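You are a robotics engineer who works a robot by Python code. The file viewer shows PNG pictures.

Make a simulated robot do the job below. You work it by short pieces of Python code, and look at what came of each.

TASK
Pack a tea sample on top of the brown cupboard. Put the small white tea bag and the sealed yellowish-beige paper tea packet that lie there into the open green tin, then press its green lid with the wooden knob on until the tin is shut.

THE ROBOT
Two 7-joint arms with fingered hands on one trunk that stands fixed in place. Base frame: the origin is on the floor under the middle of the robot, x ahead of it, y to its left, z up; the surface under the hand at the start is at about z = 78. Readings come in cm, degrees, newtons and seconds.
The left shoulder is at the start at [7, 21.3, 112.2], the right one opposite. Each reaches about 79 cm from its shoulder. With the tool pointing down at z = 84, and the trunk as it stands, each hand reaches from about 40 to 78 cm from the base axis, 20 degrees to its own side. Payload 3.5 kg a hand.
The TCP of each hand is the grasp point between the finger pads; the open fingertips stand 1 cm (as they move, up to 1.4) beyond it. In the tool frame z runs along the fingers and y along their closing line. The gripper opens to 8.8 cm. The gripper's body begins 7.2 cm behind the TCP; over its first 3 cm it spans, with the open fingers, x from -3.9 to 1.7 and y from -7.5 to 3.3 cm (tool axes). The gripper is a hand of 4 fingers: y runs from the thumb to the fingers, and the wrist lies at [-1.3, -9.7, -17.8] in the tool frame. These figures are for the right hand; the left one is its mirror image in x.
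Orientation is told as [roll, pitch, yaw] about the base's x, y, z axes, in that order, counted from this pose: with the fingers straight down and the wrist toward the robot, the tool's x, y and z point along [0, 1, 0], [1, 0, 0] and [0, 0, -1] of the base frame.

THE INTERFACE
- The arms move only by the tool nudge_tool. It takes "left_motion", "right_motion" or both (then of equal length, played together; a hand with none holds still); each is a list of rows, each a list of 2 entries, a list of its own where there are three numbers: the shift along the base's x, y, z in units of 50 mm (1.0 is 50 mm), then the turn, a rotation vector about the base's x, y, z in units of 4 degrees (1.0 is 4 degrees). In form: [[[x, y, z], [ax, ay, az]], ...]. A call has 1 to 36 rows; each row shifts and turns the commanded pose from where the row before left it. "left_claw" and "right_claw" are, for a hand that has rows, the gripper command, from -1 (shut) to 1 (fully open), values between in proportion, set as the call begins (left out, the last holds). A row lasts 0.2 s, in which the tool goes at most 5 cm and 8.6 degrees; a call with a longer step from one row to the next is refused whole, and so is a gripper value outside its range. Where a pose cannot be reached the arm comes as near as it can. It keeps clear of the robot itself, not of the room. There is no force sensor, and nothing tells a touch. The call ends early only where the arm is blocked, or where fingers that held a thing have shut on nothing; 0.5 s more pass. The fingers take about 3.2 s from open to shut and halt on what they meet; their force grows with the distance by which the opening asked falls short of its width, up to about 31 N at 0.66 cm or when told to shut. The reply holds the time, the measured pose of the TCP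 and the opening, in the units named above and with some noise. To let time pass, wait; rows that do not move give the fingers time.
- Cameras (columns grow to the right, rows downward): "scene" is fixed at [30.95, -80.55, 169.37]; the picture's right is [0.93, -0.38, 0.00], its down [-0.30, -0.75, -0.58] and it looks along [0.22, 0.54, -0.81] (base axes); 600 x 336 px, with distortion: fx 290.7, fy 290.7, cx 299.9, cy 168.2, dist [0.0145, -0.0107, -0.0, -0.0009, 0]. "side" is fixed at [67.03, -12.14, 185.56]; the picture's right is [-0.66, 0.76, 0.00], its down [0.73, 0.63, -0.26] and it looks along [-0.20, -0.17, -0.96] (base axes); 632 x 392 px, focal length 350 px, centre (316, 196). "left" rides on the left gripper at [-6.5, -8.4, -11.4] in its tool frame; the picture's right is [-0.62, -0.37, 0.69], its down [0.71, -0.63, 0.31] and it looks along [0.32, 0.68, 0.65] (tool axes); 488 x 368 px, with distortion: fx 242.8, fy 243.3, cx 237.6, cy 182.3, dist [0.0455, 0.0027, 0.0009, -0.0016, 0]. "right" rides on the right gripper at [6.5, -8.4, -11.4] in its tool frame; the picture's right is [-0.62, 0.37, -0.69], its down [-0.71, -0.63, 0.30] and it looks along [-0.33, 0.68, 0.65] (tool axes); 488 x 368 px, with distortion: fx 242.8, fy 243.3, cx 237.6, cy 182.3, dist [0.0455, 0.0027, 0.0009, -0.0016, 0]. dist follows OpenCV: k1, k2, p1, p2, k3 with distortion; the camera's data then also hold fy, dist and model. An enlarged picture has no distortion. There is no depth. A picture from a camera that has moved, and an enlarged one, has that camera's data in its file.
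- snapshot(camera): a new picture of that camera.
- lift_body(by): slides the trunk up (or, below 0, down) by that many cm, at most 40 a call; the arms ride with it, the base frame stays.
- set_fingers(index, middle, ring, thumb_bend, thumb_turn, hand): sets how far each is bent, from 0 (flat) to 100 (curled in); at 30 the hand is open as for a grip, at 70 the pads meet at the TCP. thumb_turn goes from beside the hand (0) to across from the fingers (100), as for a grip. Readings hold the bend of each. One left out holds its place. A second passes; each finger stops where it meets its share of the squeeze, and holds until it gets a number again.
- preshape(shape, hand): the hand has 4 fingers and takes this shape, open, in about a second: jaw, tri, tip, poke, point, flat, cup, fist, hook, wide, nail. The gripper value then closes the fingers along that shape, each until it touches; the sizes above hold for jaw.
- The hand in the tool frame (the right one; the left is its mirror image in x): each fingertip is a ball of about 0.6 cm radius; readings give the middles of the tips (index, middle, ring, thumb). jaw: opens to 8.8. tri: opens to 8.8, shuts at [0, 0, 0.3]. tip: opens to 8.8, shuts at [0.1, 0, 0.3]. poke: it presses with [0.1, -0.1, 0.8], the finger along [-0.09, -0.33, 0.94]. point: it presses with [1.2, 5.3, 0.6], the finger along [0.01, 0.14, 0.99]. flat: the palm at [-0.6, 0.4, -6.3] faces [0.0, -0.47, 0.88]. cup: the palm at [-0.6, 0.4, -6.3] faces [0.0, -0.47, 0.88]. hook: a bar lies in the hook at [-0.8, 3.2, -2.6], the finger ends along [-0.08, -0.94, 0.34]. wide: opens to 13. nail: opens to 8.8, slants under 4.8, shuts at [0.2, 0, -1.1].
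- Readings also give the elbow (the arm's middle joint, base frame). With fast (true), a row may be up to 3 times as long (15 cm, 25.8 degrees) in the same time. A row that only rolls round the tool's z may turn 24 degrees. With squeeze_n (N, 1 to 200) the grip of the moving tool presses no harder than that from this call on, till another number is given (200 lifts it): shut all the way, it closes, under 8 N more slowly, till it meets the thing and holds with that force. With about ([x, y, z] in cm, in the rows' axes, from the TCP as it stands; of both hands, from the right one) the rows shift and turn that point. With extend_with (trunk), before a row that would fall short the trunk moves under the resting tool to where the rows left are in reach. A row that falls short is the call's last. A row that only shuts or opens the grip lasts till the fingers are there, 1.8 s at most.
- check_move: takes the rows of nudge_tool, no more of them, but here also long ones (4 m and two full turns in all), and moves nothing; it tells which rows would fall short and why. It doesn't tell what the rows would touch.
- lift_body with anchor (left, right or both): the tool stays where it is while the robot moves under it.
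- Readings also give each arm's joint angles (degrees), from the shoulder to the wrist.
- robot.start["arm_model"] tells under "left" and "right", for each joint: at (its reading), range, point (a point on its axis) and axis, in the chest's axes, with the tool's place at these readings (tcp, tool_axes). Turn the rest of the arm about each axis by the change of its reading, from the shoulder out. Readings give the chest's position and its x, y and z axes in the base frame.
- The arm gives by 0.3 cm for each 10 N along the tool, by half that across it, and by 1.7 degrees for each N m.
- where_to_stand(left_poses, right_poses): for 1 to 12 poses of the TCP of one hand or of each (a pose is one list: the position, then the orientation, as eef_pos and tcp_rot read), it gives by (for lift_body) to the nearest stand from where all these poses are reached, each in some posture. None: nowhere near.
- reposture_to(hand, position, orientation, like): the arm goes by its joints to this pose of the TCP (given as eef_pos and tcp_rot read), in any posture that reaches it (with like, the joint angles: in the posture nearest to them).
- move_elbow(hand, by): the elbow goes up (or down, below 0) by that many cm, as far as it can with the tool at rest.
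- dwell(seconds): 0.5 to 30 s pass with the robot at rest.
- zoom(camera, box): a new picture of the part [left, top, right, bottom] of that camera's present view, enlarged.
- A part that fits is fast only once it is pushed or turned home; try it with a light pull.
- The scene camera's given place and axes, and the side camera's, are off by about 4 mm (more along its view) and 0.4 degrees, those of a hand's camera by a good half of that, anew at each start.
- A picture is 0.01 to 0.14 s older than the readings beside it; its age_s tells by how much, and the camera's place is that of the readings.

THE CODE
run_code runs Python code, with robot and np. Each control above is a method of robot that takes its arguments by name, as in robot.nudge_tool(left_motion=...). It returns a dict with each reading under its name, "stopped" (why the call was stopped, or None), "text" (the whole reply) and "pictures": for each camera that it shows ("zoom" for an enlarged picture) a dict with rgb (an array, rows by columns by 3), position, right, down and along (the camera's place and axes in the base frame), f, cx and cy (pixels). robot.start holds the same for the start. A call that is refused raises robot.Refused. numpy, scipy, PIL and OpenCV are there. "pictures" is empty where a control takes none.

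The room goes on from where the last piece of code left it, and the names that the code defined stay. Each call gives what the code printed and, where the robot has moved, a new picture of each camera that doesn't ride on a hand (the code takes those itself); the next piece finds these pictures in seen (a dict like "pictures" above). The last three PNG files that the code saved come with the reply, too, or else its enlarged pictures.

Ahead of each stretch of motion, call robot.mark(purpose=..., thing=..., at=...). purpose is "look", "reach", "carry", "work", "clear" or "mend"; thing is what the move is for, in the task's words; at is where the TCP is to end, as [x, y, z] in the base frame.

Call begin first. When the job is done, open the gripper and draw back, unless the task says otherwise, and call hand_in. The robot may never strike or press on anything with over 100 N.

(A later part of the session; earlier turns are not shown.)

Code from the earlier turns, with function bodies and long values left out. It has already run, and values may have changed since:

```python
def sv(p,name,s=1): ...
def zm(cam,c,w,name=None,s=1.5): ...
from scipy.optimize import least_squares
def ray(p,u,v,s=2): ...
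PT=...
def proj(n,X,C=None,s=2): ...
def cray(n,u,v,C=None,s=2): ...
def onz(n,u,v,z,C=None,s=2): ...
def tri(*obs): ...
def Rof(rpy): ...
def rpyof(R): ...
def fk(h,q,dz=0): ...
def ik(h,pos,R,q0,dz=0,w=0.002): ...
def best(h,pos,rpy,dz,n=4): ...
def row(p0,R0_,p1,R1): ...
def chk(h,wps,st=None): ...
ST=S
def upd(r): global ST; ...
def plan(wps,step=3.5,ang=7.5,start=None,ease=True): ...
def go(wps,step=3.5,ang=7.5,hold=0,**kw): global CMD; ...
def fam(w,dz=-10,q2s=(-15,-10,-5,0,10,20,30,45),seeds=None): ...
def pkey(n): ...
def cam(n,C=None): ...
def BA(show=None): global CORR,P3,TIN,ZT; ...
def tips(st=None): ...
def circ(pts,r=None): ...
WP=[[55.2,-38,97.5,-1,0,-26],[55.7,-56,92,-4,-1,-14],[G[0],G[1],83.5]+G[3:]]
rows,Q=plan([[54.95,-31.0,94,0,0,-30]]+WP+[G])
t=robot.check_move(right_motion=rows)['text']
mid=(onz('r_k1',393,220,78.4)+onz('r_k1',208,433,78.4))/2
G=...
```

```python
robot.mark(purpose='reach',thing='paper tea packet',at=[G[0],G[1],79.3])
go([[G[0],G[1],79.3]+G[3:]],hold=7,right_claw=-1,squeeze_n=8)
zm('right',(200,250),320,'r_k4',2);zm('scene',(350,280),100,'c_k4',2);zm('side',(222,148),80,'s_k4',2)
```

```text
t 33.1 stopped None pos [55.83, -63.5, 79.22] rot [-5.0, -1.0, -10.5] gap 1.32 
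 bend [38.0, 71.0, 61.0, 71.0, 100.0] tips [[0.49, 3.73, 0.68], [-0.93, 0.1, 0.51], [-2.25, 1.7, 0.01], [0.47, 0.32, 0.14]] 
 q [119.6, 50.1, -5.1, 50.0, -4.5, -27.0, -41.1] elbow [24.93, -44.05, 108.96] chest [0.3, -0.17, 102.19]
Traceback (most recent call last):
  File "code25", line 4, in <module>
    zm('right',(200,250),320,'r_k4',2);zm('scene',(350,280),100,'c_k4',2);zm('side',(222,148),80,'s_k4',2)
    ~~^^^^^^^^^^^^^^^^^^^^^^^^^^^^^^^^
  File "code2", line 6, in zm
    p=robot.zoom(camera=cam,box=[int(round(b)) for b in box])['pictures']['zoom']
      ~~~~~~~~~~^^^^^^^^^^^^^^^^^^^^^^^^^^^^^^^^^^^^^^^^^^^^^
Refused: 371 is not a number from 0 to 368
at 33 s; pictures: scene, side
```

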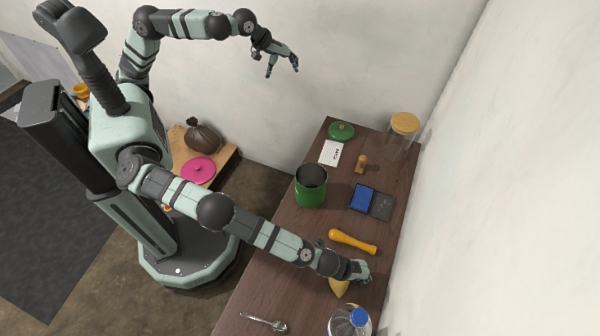

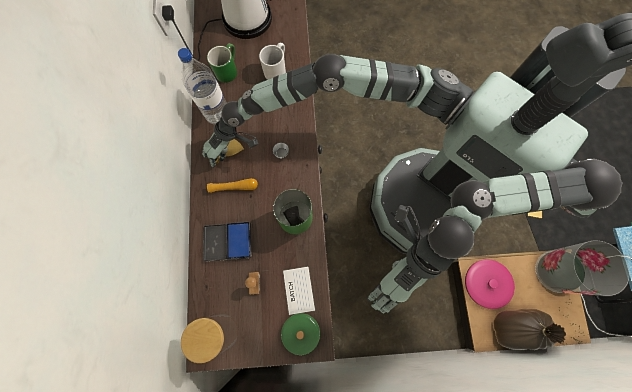

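```python
zm('right',(200,245),320,'r_k4',2);zm('scene',(350,280),100,'c_k4',2);zm('side',(222,148),80,'s_k4',2)
print(tips())
```

```text
[[ 59.59 -63.76  78.57]
 [ 55.76 -64.47  78.79]
 [ 57.09 -66.01  79.44]
 [ 56.23 -63.11  79.05]]
at 33 s; pictures: r_k4.png, c_k4.png, s_k4.png
```

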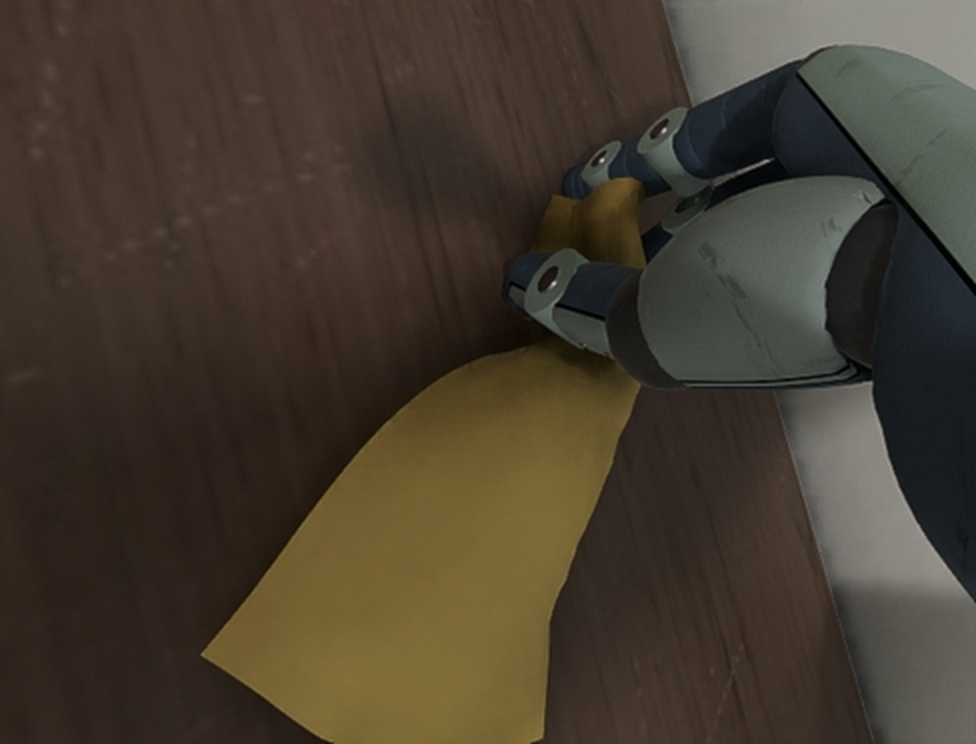

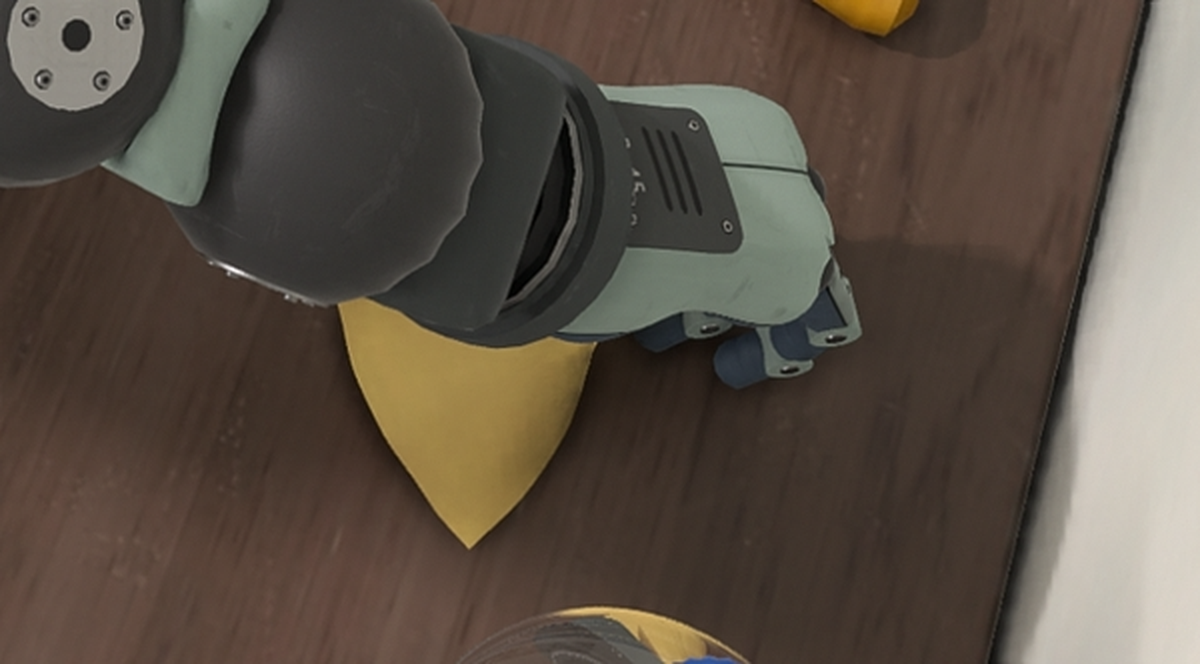

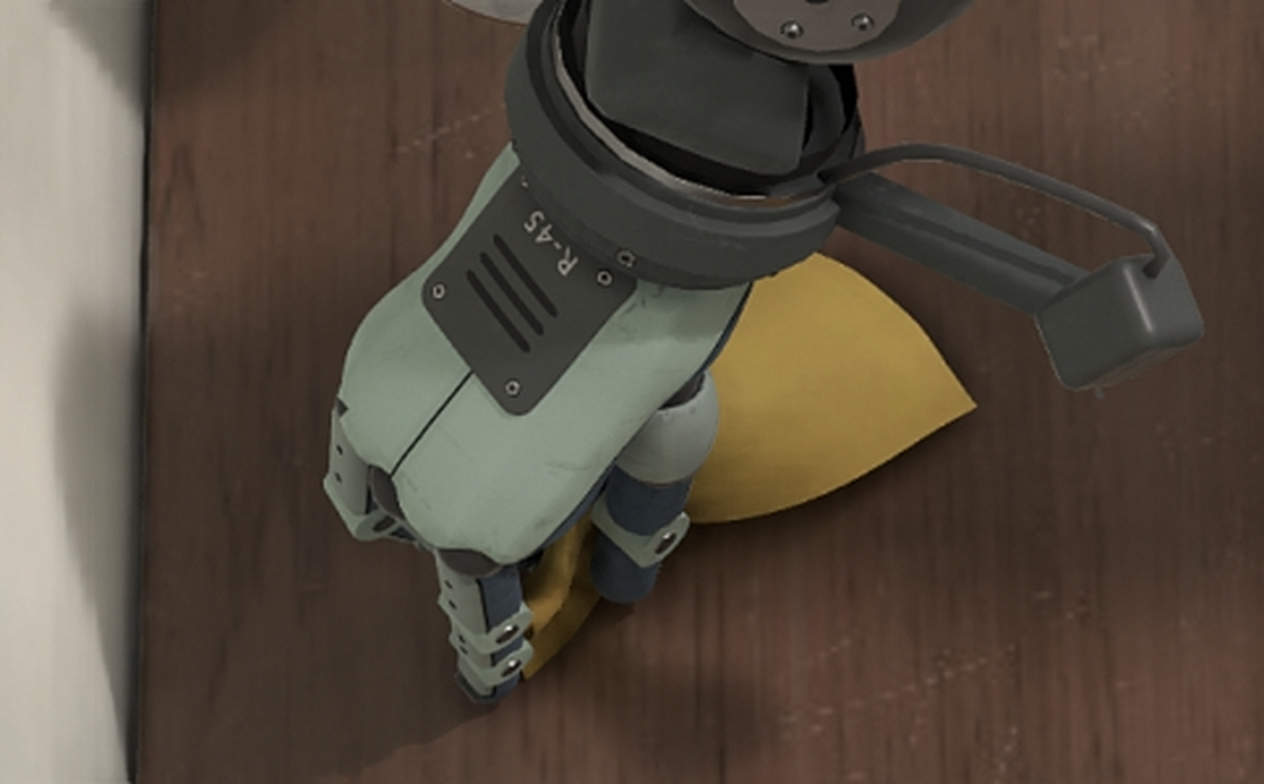

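```python
robot.mark(purpose='carry',thing='paper tea packet',at=[54.9,-32.2,95])
go([[G[0],G[1]+.3,82]+G[3:]],step=0.7,hold=3)
zm('right',(200,245),320,'r_k5',2);zm('scene',(350,280),100,'c_k5',2);zm('side',(222,148),80,'s_k5',2)
```

```text
t 34.9 stopped None pos [55.91, -63.17, 81.95] rot [-5.0, -1.0, -10.5] gap 1.32 
 bend [38.0, 71.0, 61.0, 71.0, 100.0] tips [[0.49, 3.81, 0.56], [-0.93, 0.1, 0.51], [-2.25, 1.7, 0.01], [0.47, 0.32, 0.14]] 
 q [125.2, 48.9, -7.9, 52.3, -2.7, -28.4, -41.3] elbow [24.26, -43.58, 110.96] chest [0.31, -0.16, 102.19]
at 35 s; pictures: scene, side, r_k5.png, c_k5.png, s_k5.png
```

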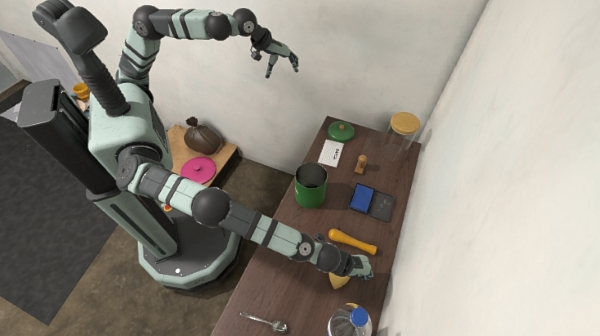

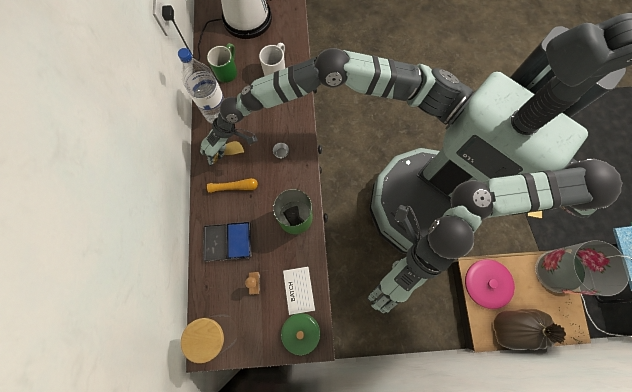

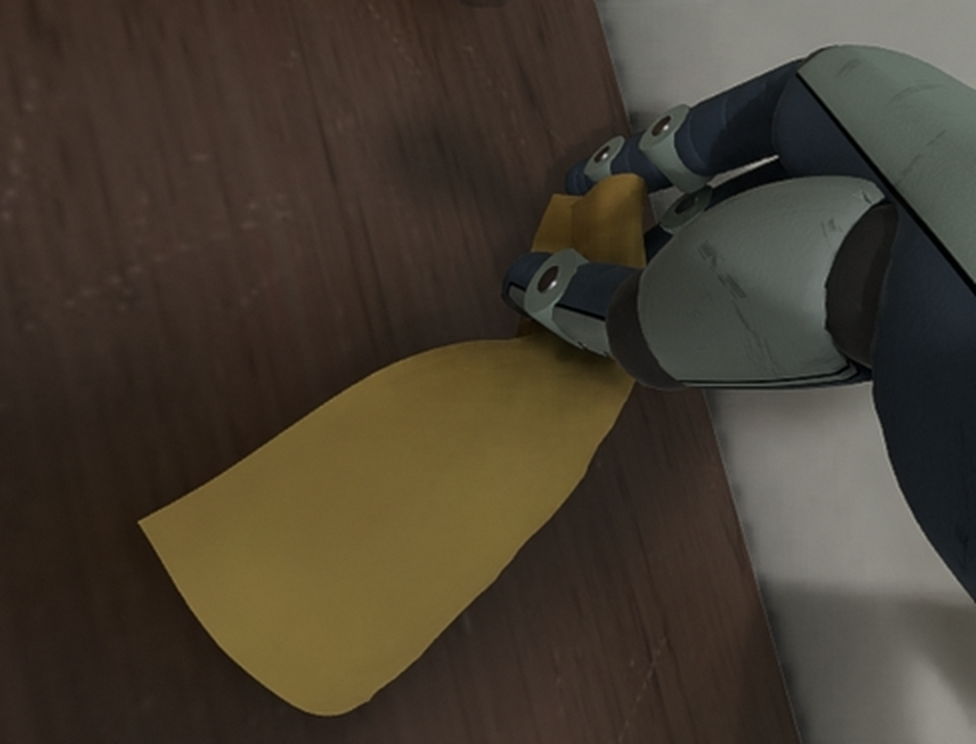

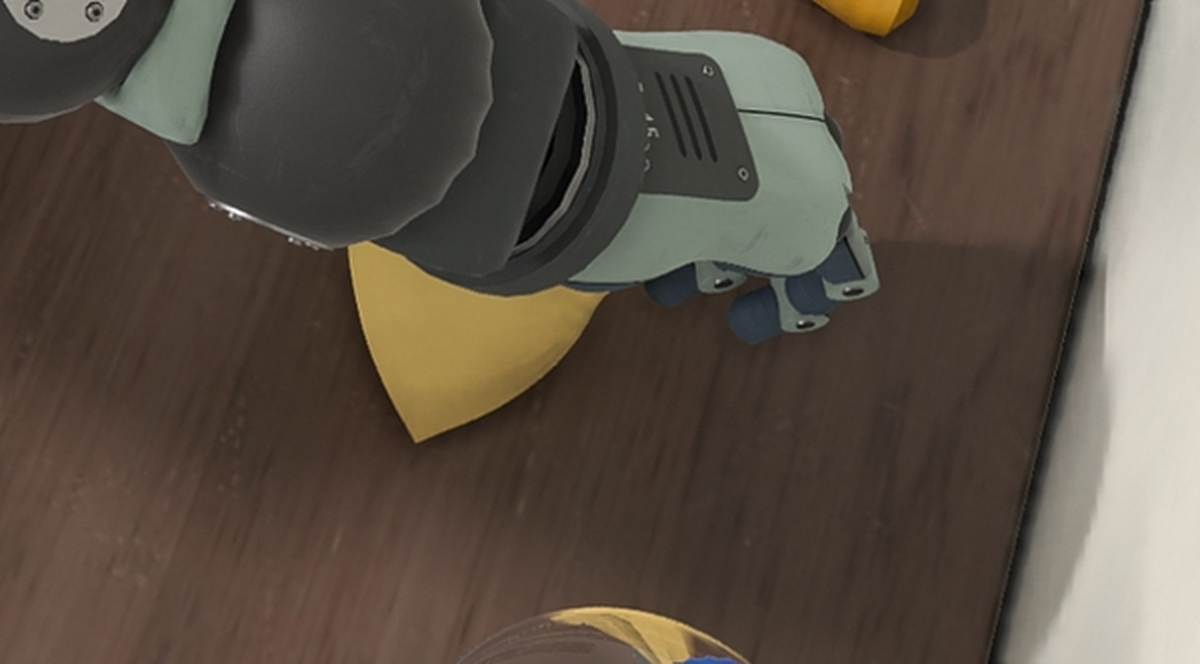

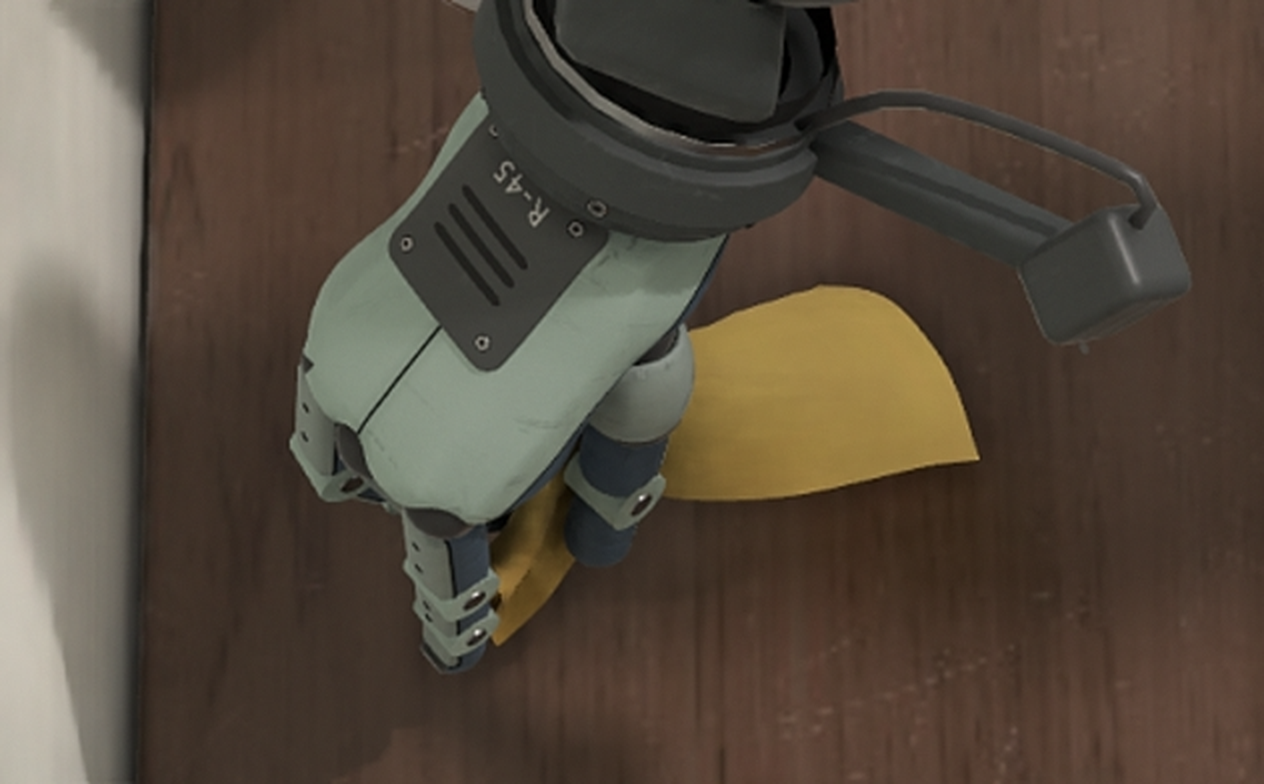

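```python
def totool(X,st=None):
    st=st or ST
    return (np.array(X)-st['right_eef_pos'])@Rof(st['right_tcp_rot'])
a=tri(('r_k5',138,522),('s_k5',979,460));b=tri(('r_k5',365,703),('c_k5',417,443),('s_k5',820,286))
print(a,totool(a[0]),b,totool(b[0]))
for rpy in([0,-45,-12],[-10,-45,-12],[0,-60,-12]):
    WP=[[55.8,-61,90,-5,-10,-11],[56,-52,100,-3,-28,-12],[56,-32.5,103.5]+rpy]
    rows,Q=plan(WP+[[56,-32.5,95]+rpy],2.2,6);print(len(rows),robot.check_move(right_motion=rows)['text'])
```

```text
(array([ 50.06, -58.52,  80.52]), array([0.04, 0.04])) [ 3.61 -6.62  1.01] (array([ 49.06, -64.58,  78.67]), array([0.05, 0.01, 0.04])) [-2.35 -6.53  3.39]
24 every row is in reach
right fingertips at the last pose, as now bent (base frame): [[59.1, -32.6, 97.4], [56.2, -33.5, 94.7], [56.7, -35.0, 96.2], [56.4, -32.1, 95.2]]
24 every row is in reach
right fingertips at the last pose, as now bent (base frame): [[59.1, -32.7, 97.3], [56.1, -33.5, 94.9], [56.4, -34.9, 96.5], [56.5, -32.1, 95.1]]
24 every row is in reach
right fingertips at the last pose, as now bent (base frame): [[58.4, -32.5, 98.1], [56.3, -33.5, 94.9], [56.4, -34.9, 96.5], [56.4, -32.1, 95.2]]
at 35 s; pictures: scene, side
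```

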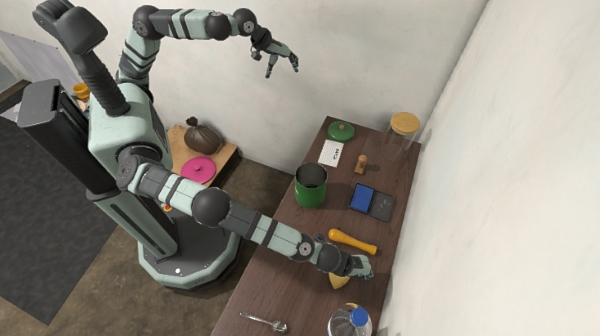

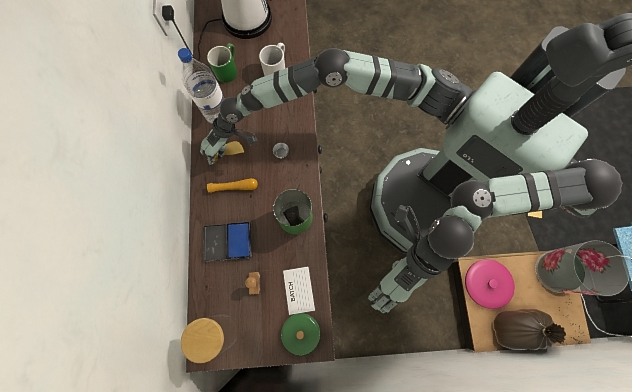

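```python
robot.mark(purpose='carry',thing='paper tea packet',at=[55.5,-32.5,93.5])
WP=[[55.8,-60.5,89,-5,-10,-11],[56,-51,98,-3,-30,-12],[56.3,-32.7,101,-4,-50,-12]]
go(WP,step=2.2,ang=6)
zm('right',(170,245),320,'r_k6',2);zm('scene',(312,170),120,'c_k6',2);zm('side',(296,208),100,'s_k6',2)
```

```text
t 39.5 stopped None pos [56.17, -32.48, 100.93] rot [-4.3, -49.9, -11.7] gap 1.32 
 bend [37.0, 71.0, 61.0, 71.0, 100.0] tips [[0.53, 3.96, 0.49], [-0.93, 0.1, 0.51], [-2.25, 1.7, 0.01], [0.47, 0.32, 0.14]] 
 q [161.0, 6.9, -10.1, 129.2, 6.3, 56.3, -0.5] elbow [19.32, -25.05, 128.89] chest [0.3, -0.11, 102.13]
at 40 s; pictures: scene, side, r_k6.png, c_k6.png, s_k6.png
```

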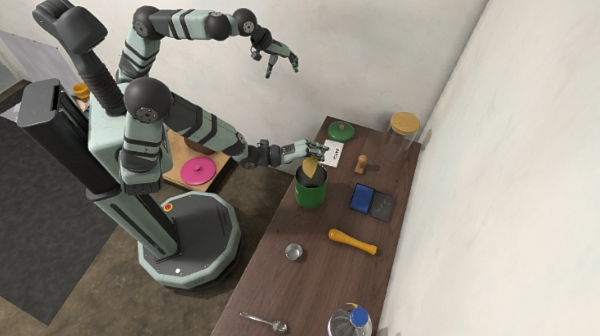

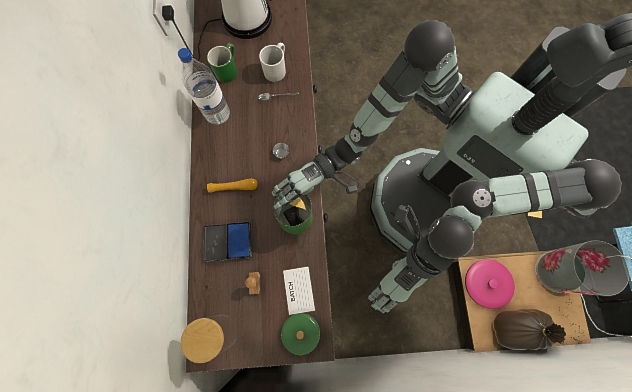

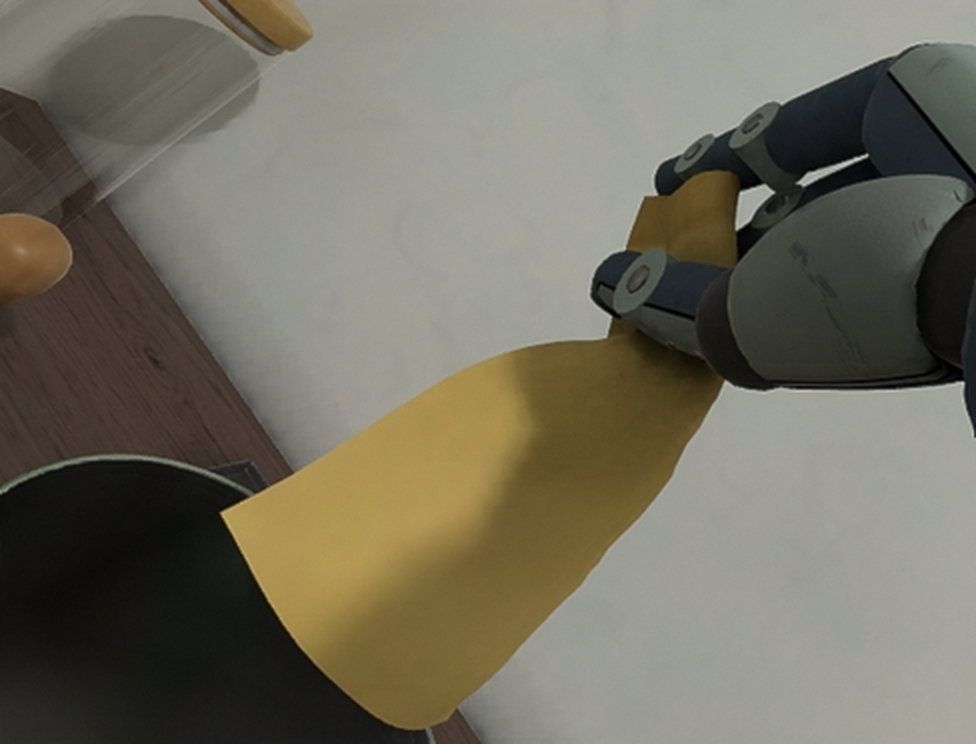

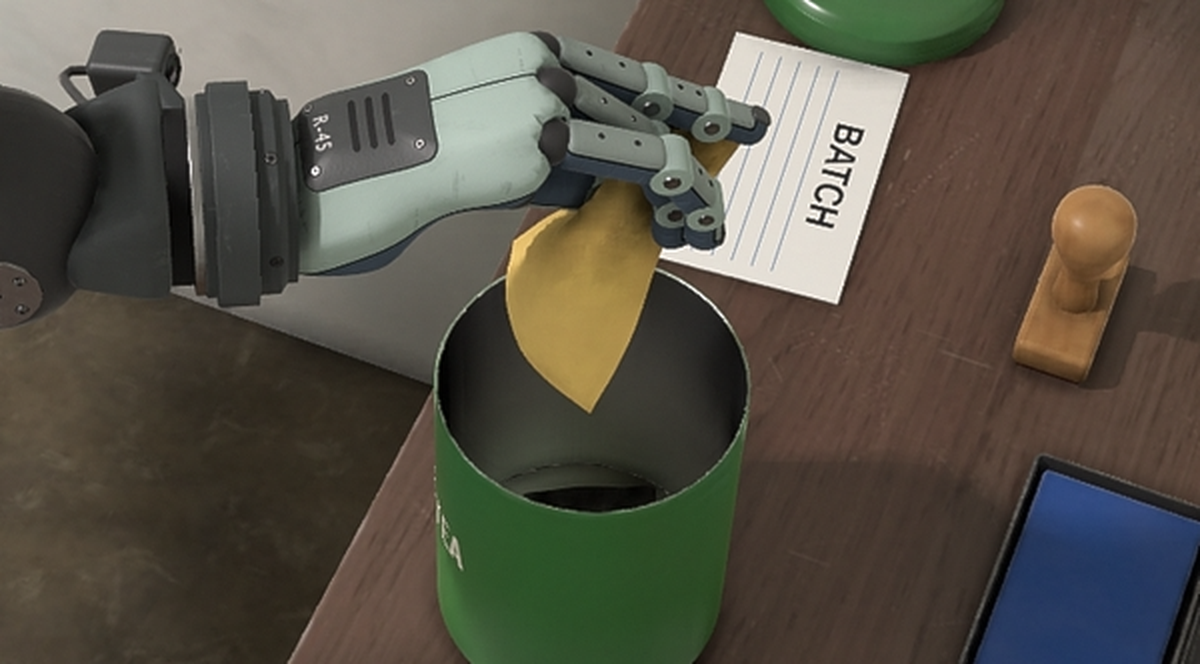

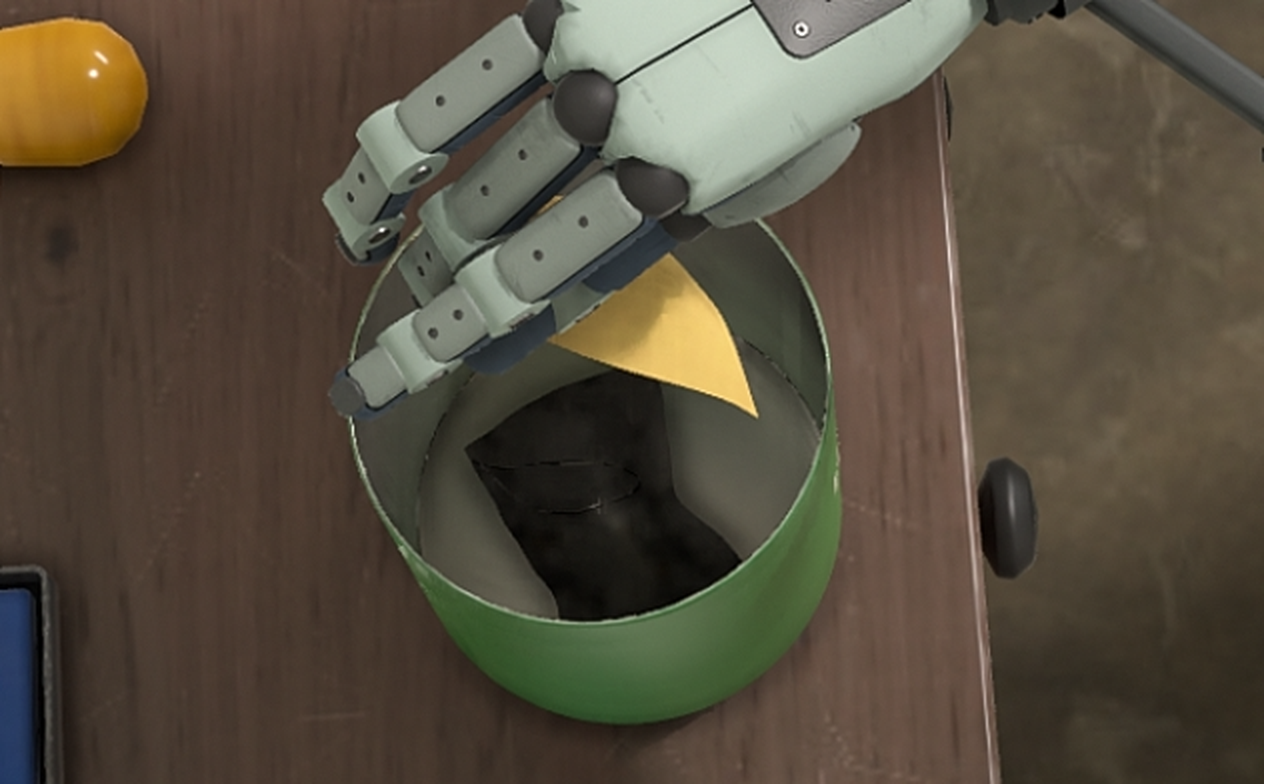

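```python
T2=np.array([54.87,-32.2])
a=tri(('r_k6',220,514),('s_k6',758,417));b=tri(('r_k6',447,720),('c_k6',590,413))
print(a,b,np.linalg.norm(a[0][:2]-T2),np.linalg.norm(b[0][:2]-T2))
if max(np.linalg.norm(a[0][:2]+[.5,-.5]-T2),np.linalg.norm(b[0][:2]+[.5,-.5]-T2))<4.6:
    robot.mark(purpose='carry',thing='paper tea packet',at=[56.0,-32.9,93.5])
    go([[56.8,-33.2,97.5,-4,-51,-12],[56.7,-33.2,95.5,-6,-52,-12],[56.0,-32.9,93.5,-8,-52,-12]],step=1.4)
    zm('right',(200,245),320,'r_k7',2);zm('scene',(312,170),120,'c_k7',2);zm('side',(296,208),100,'s_k7',2)
```

```text
(array([ 53.56, -28.32,  95.19]), array([0.01, 0.01])) (array([ 53.65, -34.71,  93.72]), array([0.03, 0.03])) 4.093129239955377 2.786675136043682
t 41.7 stopped None pos [56.04, -32.79, 93.63] rot [-8.2, -52.0, -11.9] gap 1.32 
 bend [37.0, 71.0, 61.0, 71.0, 100.0] tips [[0.53, 3.96, 0.49], [-0.93, 0.1, 0.51], [-2.25, 1.7, 0.01], [0.47, 0.32, 0.14]] 
 q [143.0, 31.1, 14.6, 128.2, 42.7, 75.4, 2.8] elbow [24.82, -35.92, 120.96] chest [0.31, -0.12, 102.13]
at 42 s; pictures: scene, side, r_k7.png, c_k7.png, s_k7.png
```

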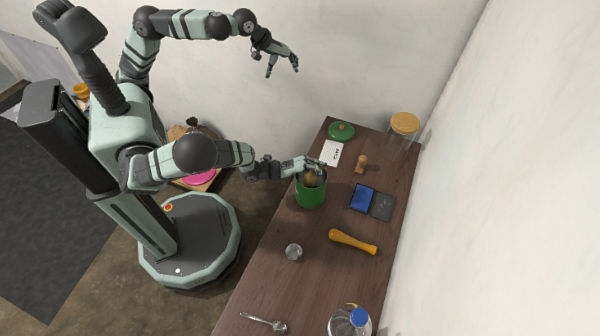

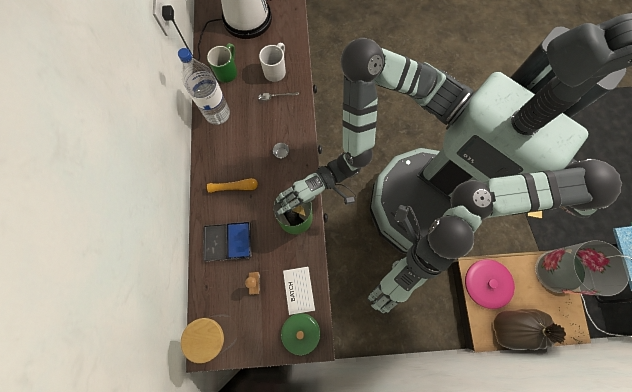

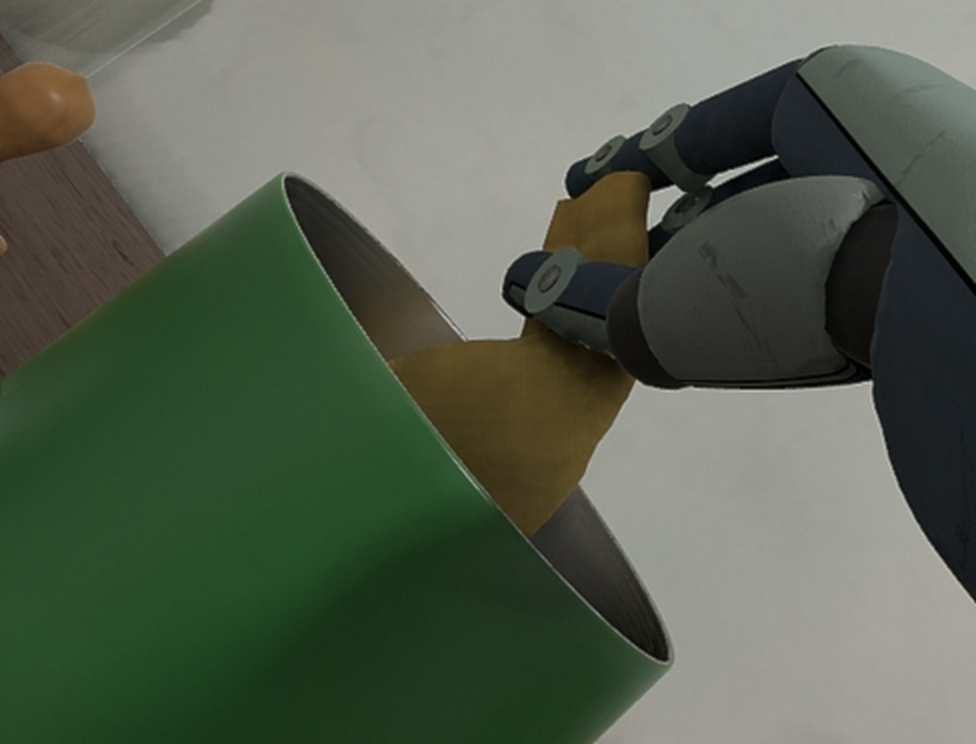

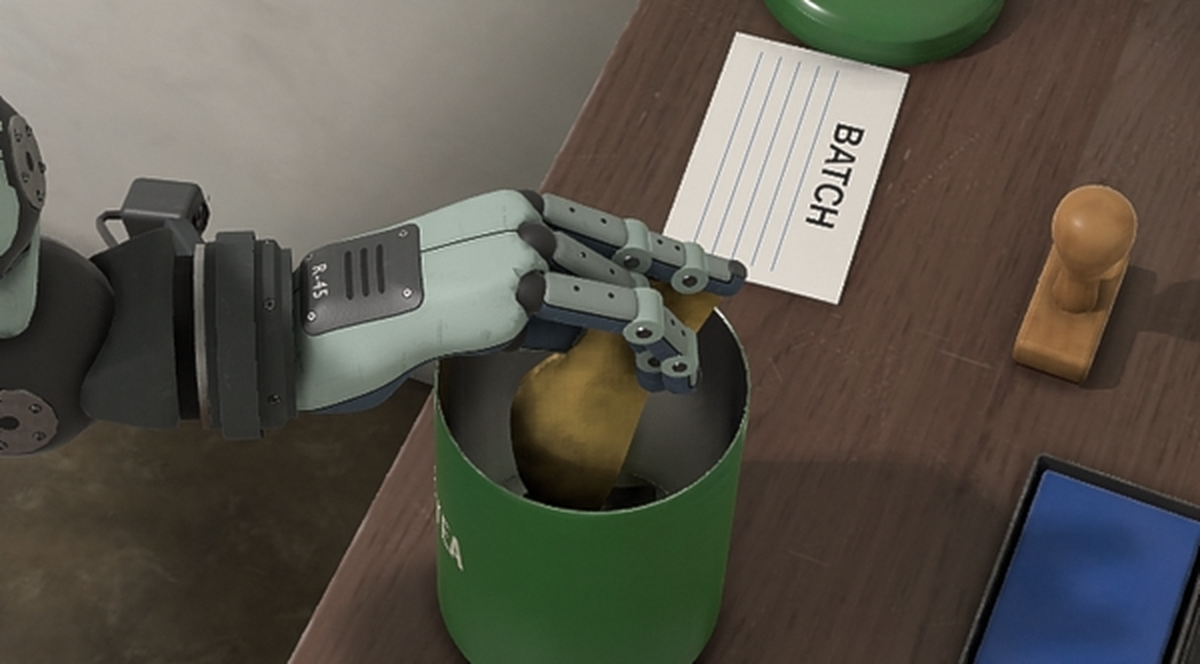

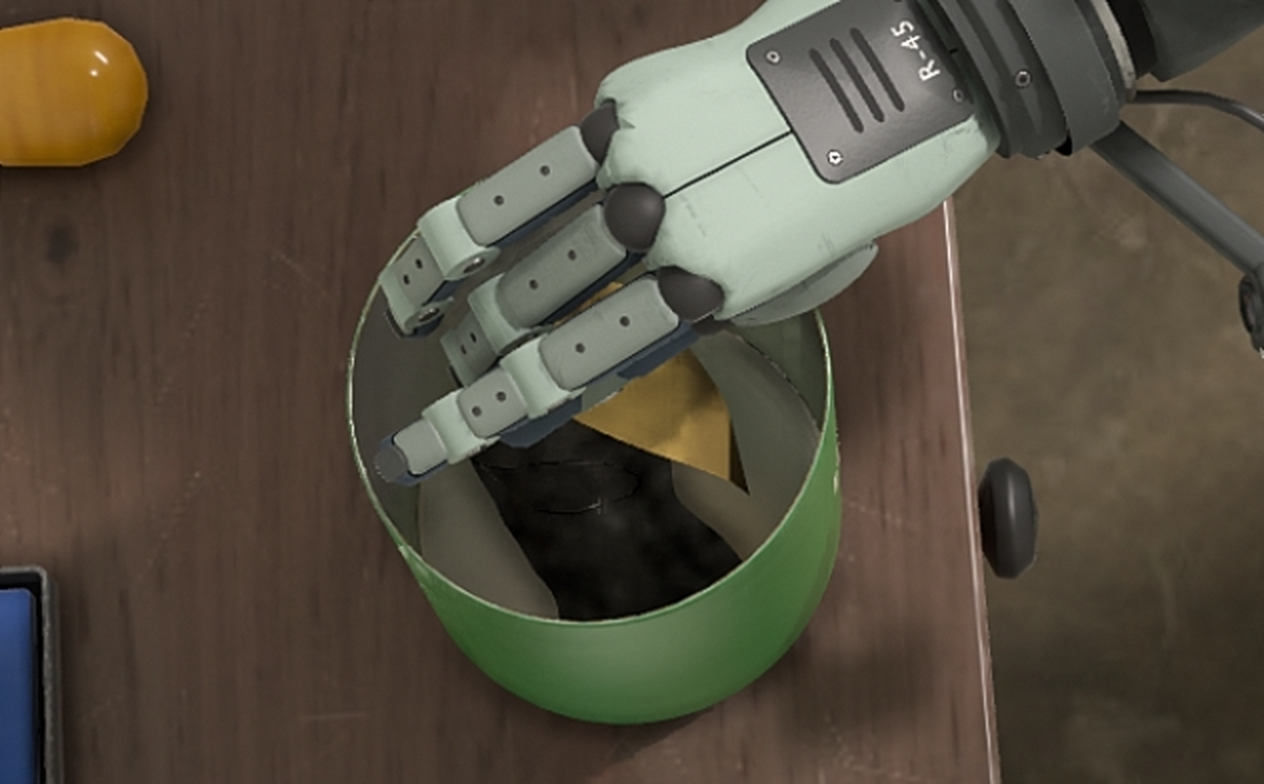

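```python
robot.mark(purpose='clear',thing='paper tea packet',at=[56.0,-32.9,93.5])
r=upd(robot.nudge_tool(right_motion=[[[0,0,0],[0,0,0]]]*2,right_claw=0.0))
zm('right',(200,245),320,'r_k8',2);zm('scene',(312,180),100,'c_k8',2);zm('side',(296,208),100,'s_k8',2)
```

```text
t 43.2 stopped None pos [56.06, -32.82, 93.61] rot [-8.2, -52.0, -11.9] gap 4.3 
 bend [50.0, 50.0, 50.0, 50.0, 100.0] tips [[0.45, 2.78, 0.27], [-1.03, 2.88, 0.25], [-2.33, 2.81, -0.01], [0.0, -2.95, 0.29]] 
 q [143.0, 31.0, 14.5, 128.2, 42.5, 75.3, 2.8] elbow [24.82, -35.92, 120.96] chest [0.31, -0.14, 102.13]
at 44 s; pictures: scene, side, r_k8.png, c_k8.png, s_k8.png
```

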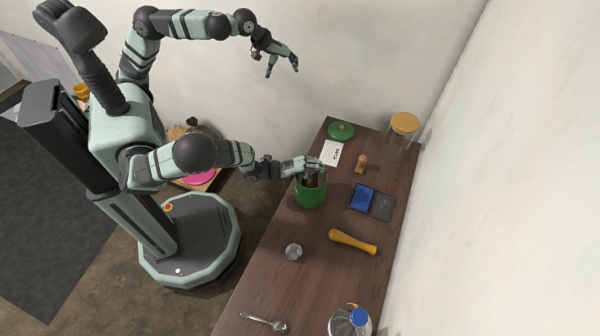

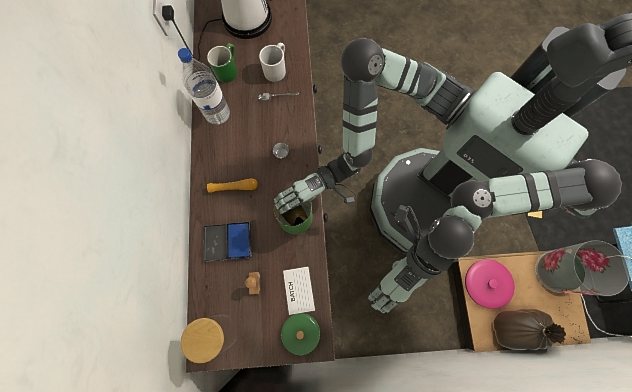

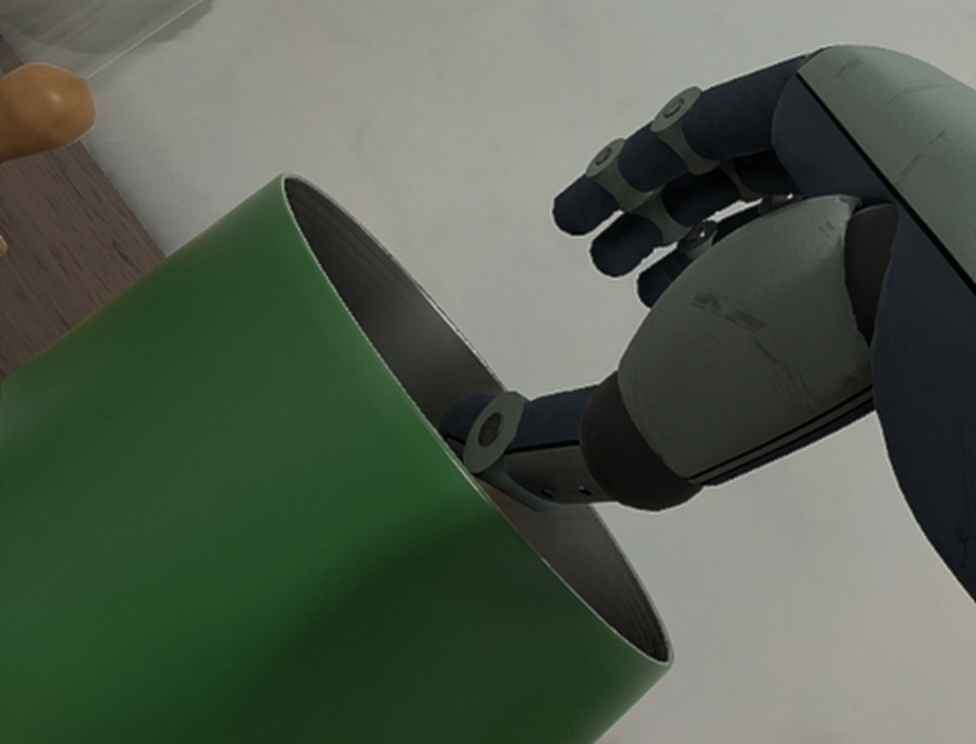

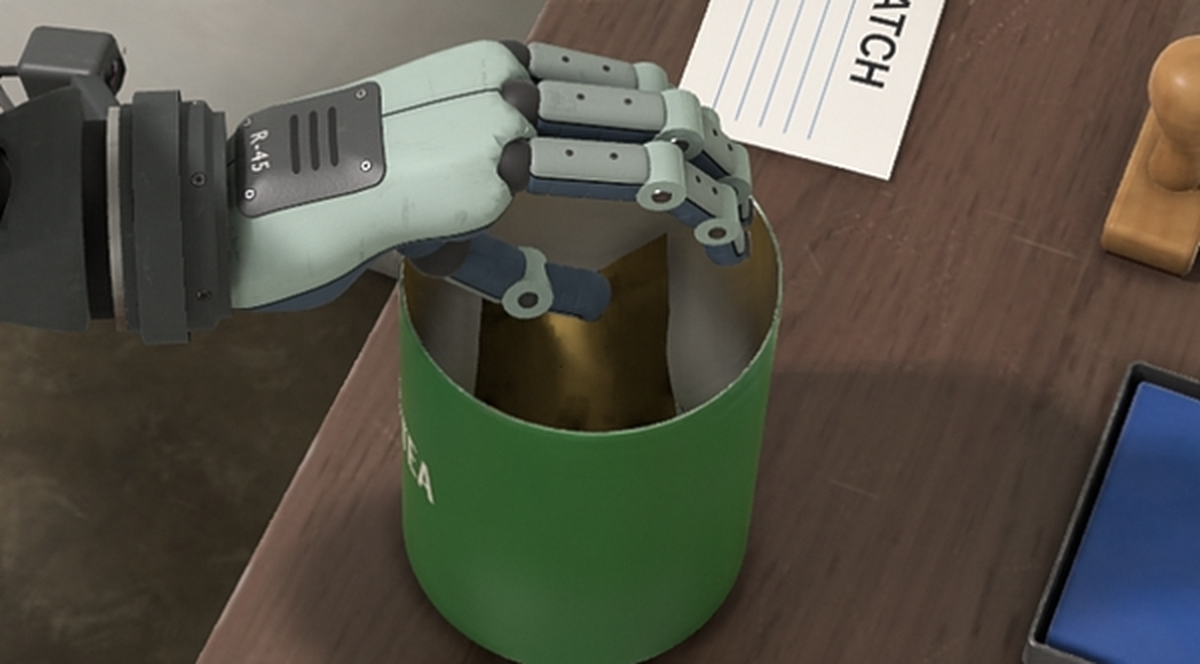

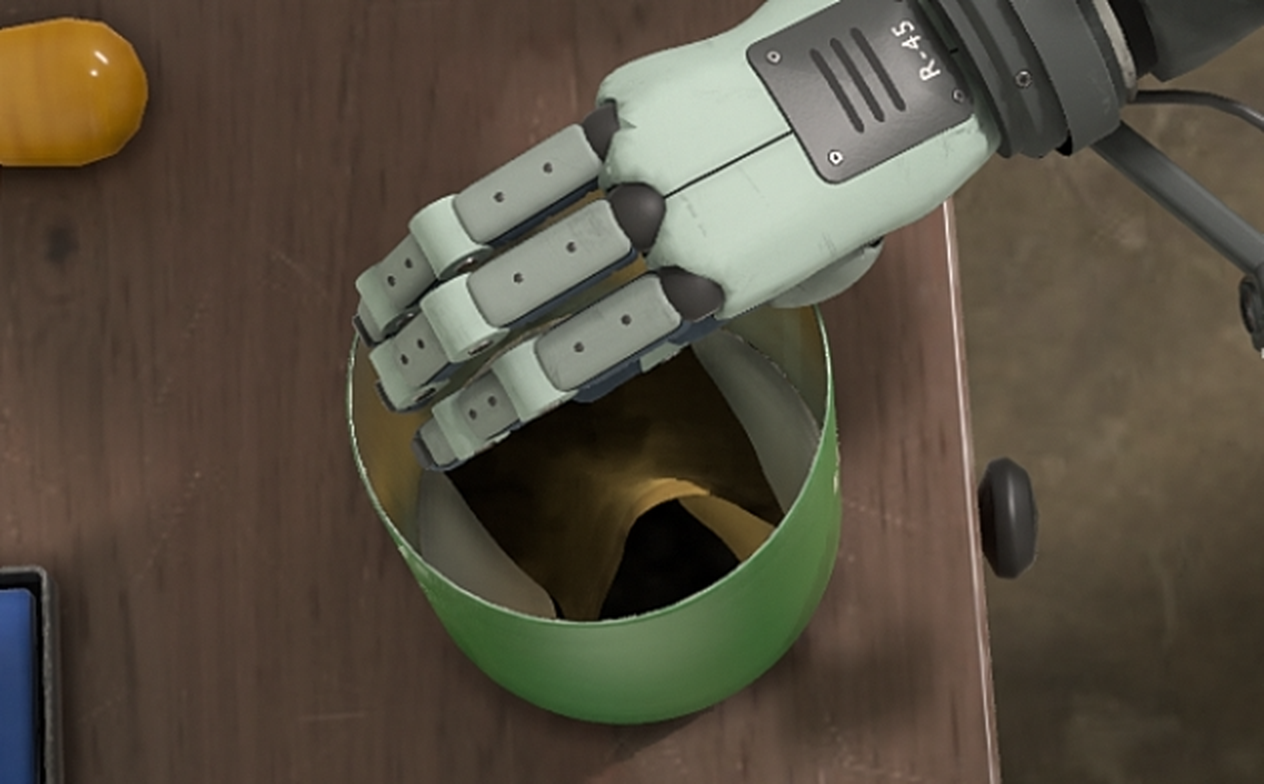

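```python
K=P3['knob']
def zax(n,u,v,xy):
    o,d=cray(n,u,v);t=(np.array(xy)-o[:2])@d[:2]/(d[:2]@d[:2]);return o+t*d
print('knob',K,'base',zax('c_knob',613,299,K[:2]),zax('r_knob',544,87,K[:2]),'top',zax('c_knob',628,212,K[:2]))
print('dia',np.linalg.norm(onz('s_lid',584,431,K[2])-onz('s_lid',684,431,K[2])))
for pit in(-13,-14,-15,-16,-18):
    WP=[[56.5,-32.3,97,-7,-48,-11],[64,-24,97,-3,-35,-2],[75,-12.5,90,0,-22,8],[78.6,-8.5,85.5,0,pit-3,10],[79.2,-8.4,81.5,0,pit,10]]
    rows,Q=plan(WP);print(pit,len(rows),robot.check_move(right_motion=rows)['text'])
    print(best('right',[79.2,-8.4,81.5],[0,pit,10],-10),best('right',[79.2,-8.4,81.5],[0,pit,5],-10))
```

```text
knob [79.16 -8.58 81.92] base [79.18 -8.59 80.59] [79.18 -8.61 80.9 ] top [79.17 -8.58 82.32]
dia 2.1798247291162007
-13 14 right hand would fall short: row 13, 14 (row 13: the arm is stretched; short by 0.5 cm and 0.0 degrees; no clear posture reaches the last pose from here; with extend_with the robot looks for a place from which the rows are in reach)
right fingertips at the last pose, as now bent (base frame): [[81.9, -7.4, 81.8], [82.1, -8.9, 81.8], [82.3, -10.1, 82.1], [76.5, -8.8, 80.6]]
(array([ 90.09,  -8.91,   1.19,  11.21,   0.04, -27.45,  -1.55]), np.float64(0.7013291012890025)) (array([ 90.06, -10.8 ,  -7.03,  11.21,   0.04, -27.87,   9.19]), np.float64(0.6500360128850134))
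-14 14 right hand would fall short: row 14 (row 14: the arm is stretched; short by 1.6 cm and 1.0 degrees; no clear posture reaches the last pose from here; with extend_with the robot looks for a place from which the rows are in reach)
right fingertips at the last pose, as now bent (base frame): [[81.9, -7.4, 81.9], [82.1, -8.9, 81.9], [82.3, -10.2, 82.2], [76.5, -8.8, 80.5]]
(array([ 89.93,  -8.88,   1.29,  11.21,   0.04, -26.67,  -1.68]), np.float64(0.5181039534461843)) (array([ 89.9 , -10.85,  -7.34,  11.21,   0.04, -27.12,   9.42]), np.float64(0.4668907961456902))
-15 14 right hand would fall short: row 14 (row 14: the arm is stretched; short by 0.9 cm and 1.0 degrees; no clear posture reaches the last pose from here; with extend_with the robot looks for a place from which the rows are in reach)
right fingertips at the last pose, as now bent (base frame): [[81.9, -7.4, 81.9], [82.1, -8.9, 81.9], [82.3, -10.2, 82.2], [76.5, -8.8, 80.5]]
(array([ 89.76,  -8.86,   1.39,  11.21,   0.04, -25.89,  -1.82]), np.float64(0.3367105460574293)) (array([ 89.73, -10.9 ,  -7.67,  11.21,   0.03, -26.34,   9.68]), np.float64(0.28555480376822473))
-16 14 every row is in reach
right fingertips at the last pose, as now bent (base frame): [[81.9, -7.4, 82.0], [82.1, -8.9, 82.0], [82.3, -10.2, 82.3], [76.6, -8.8, 80.4]]
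(array([ 89.6 ,  -8.83,   1.5 ,  11.22,   0.04, -25.08,  -1.96]), np.float64(0.1572426439004987)) (array([ 89.56, -10.95,  -8.04,  11.22,   0.01, -25.55,   9.98]), np.float64(0.10612143957223033))
-18 14 every row is in reach
right fingertips at the last pose, as now bent (base frame): [[81.8, -7.4, 82.1], [82.1, -8.9, 82.1], [82.2, -10.2, 82.4], [76.6, -8.8, 80.3]]
(array([ 94.34,  -8.79,   0.86,  21.53,  -0.88, -17.77,  -0.56]), np.float64(4.882768869729857e-05)) (array([ 94.77, -10.78,   1.05,  22.33,   5.11, -17.41,   1.69]), np.float64(4.147434781849787e-05))
at 44 s; pictures: scene, side
```

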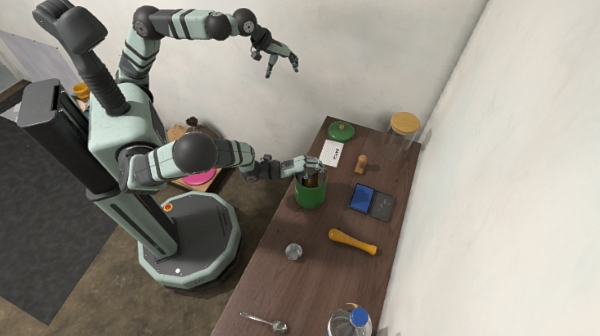

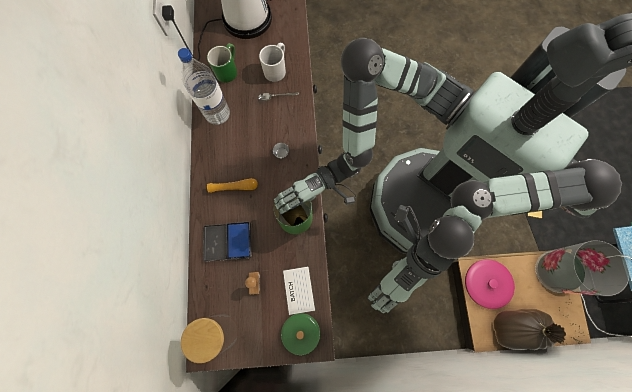

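```python
robot.mark(purpose='reach',thing='green lid by its wooden knob',at=[79.1,-8.4,81.8])
WP=[[56.3,-32.7,97,-7,-50,-11],[64,-24.5,97.5,-3,-36,-3],[75,-12.5,90,0,-23,5],[78.8,-8.45,85,0,-19,6]]
go(WP,step=3,right_claw=-0.18)
zm('right',(170,225),320,'r_l1',2);zm('scene',(338,126),60,'c_l1',2);zm('side',(296,212),100,'s_tin3',2)
print(proj('r_l1',K))
```

```text
t 48.4 stopped None pos [78.62, -8.34, 84.9] rot [0.0, -19.1, 5.8] gap 3.6 
 bend [53.0, 54.0, 54.0, 54.0, 100.0] tips [[0.46, 2.39, 0.31], [-0.96, 2.39, 0.3], [-2.28, 2.39, 0.01], [-0.01, -2.49, 0.32]] 
 q [105.9, -8.4, 9.9, 38.3, 8.3, -10.5, -4.8] elbow [36.03, -16.57, 107.5] chest [0.43, -0.02, 102.12]
[[546.21 421.56]]
at 48 s; pictures: scene, side, r_l1.png, c_l1.png, s_tin3.png
```

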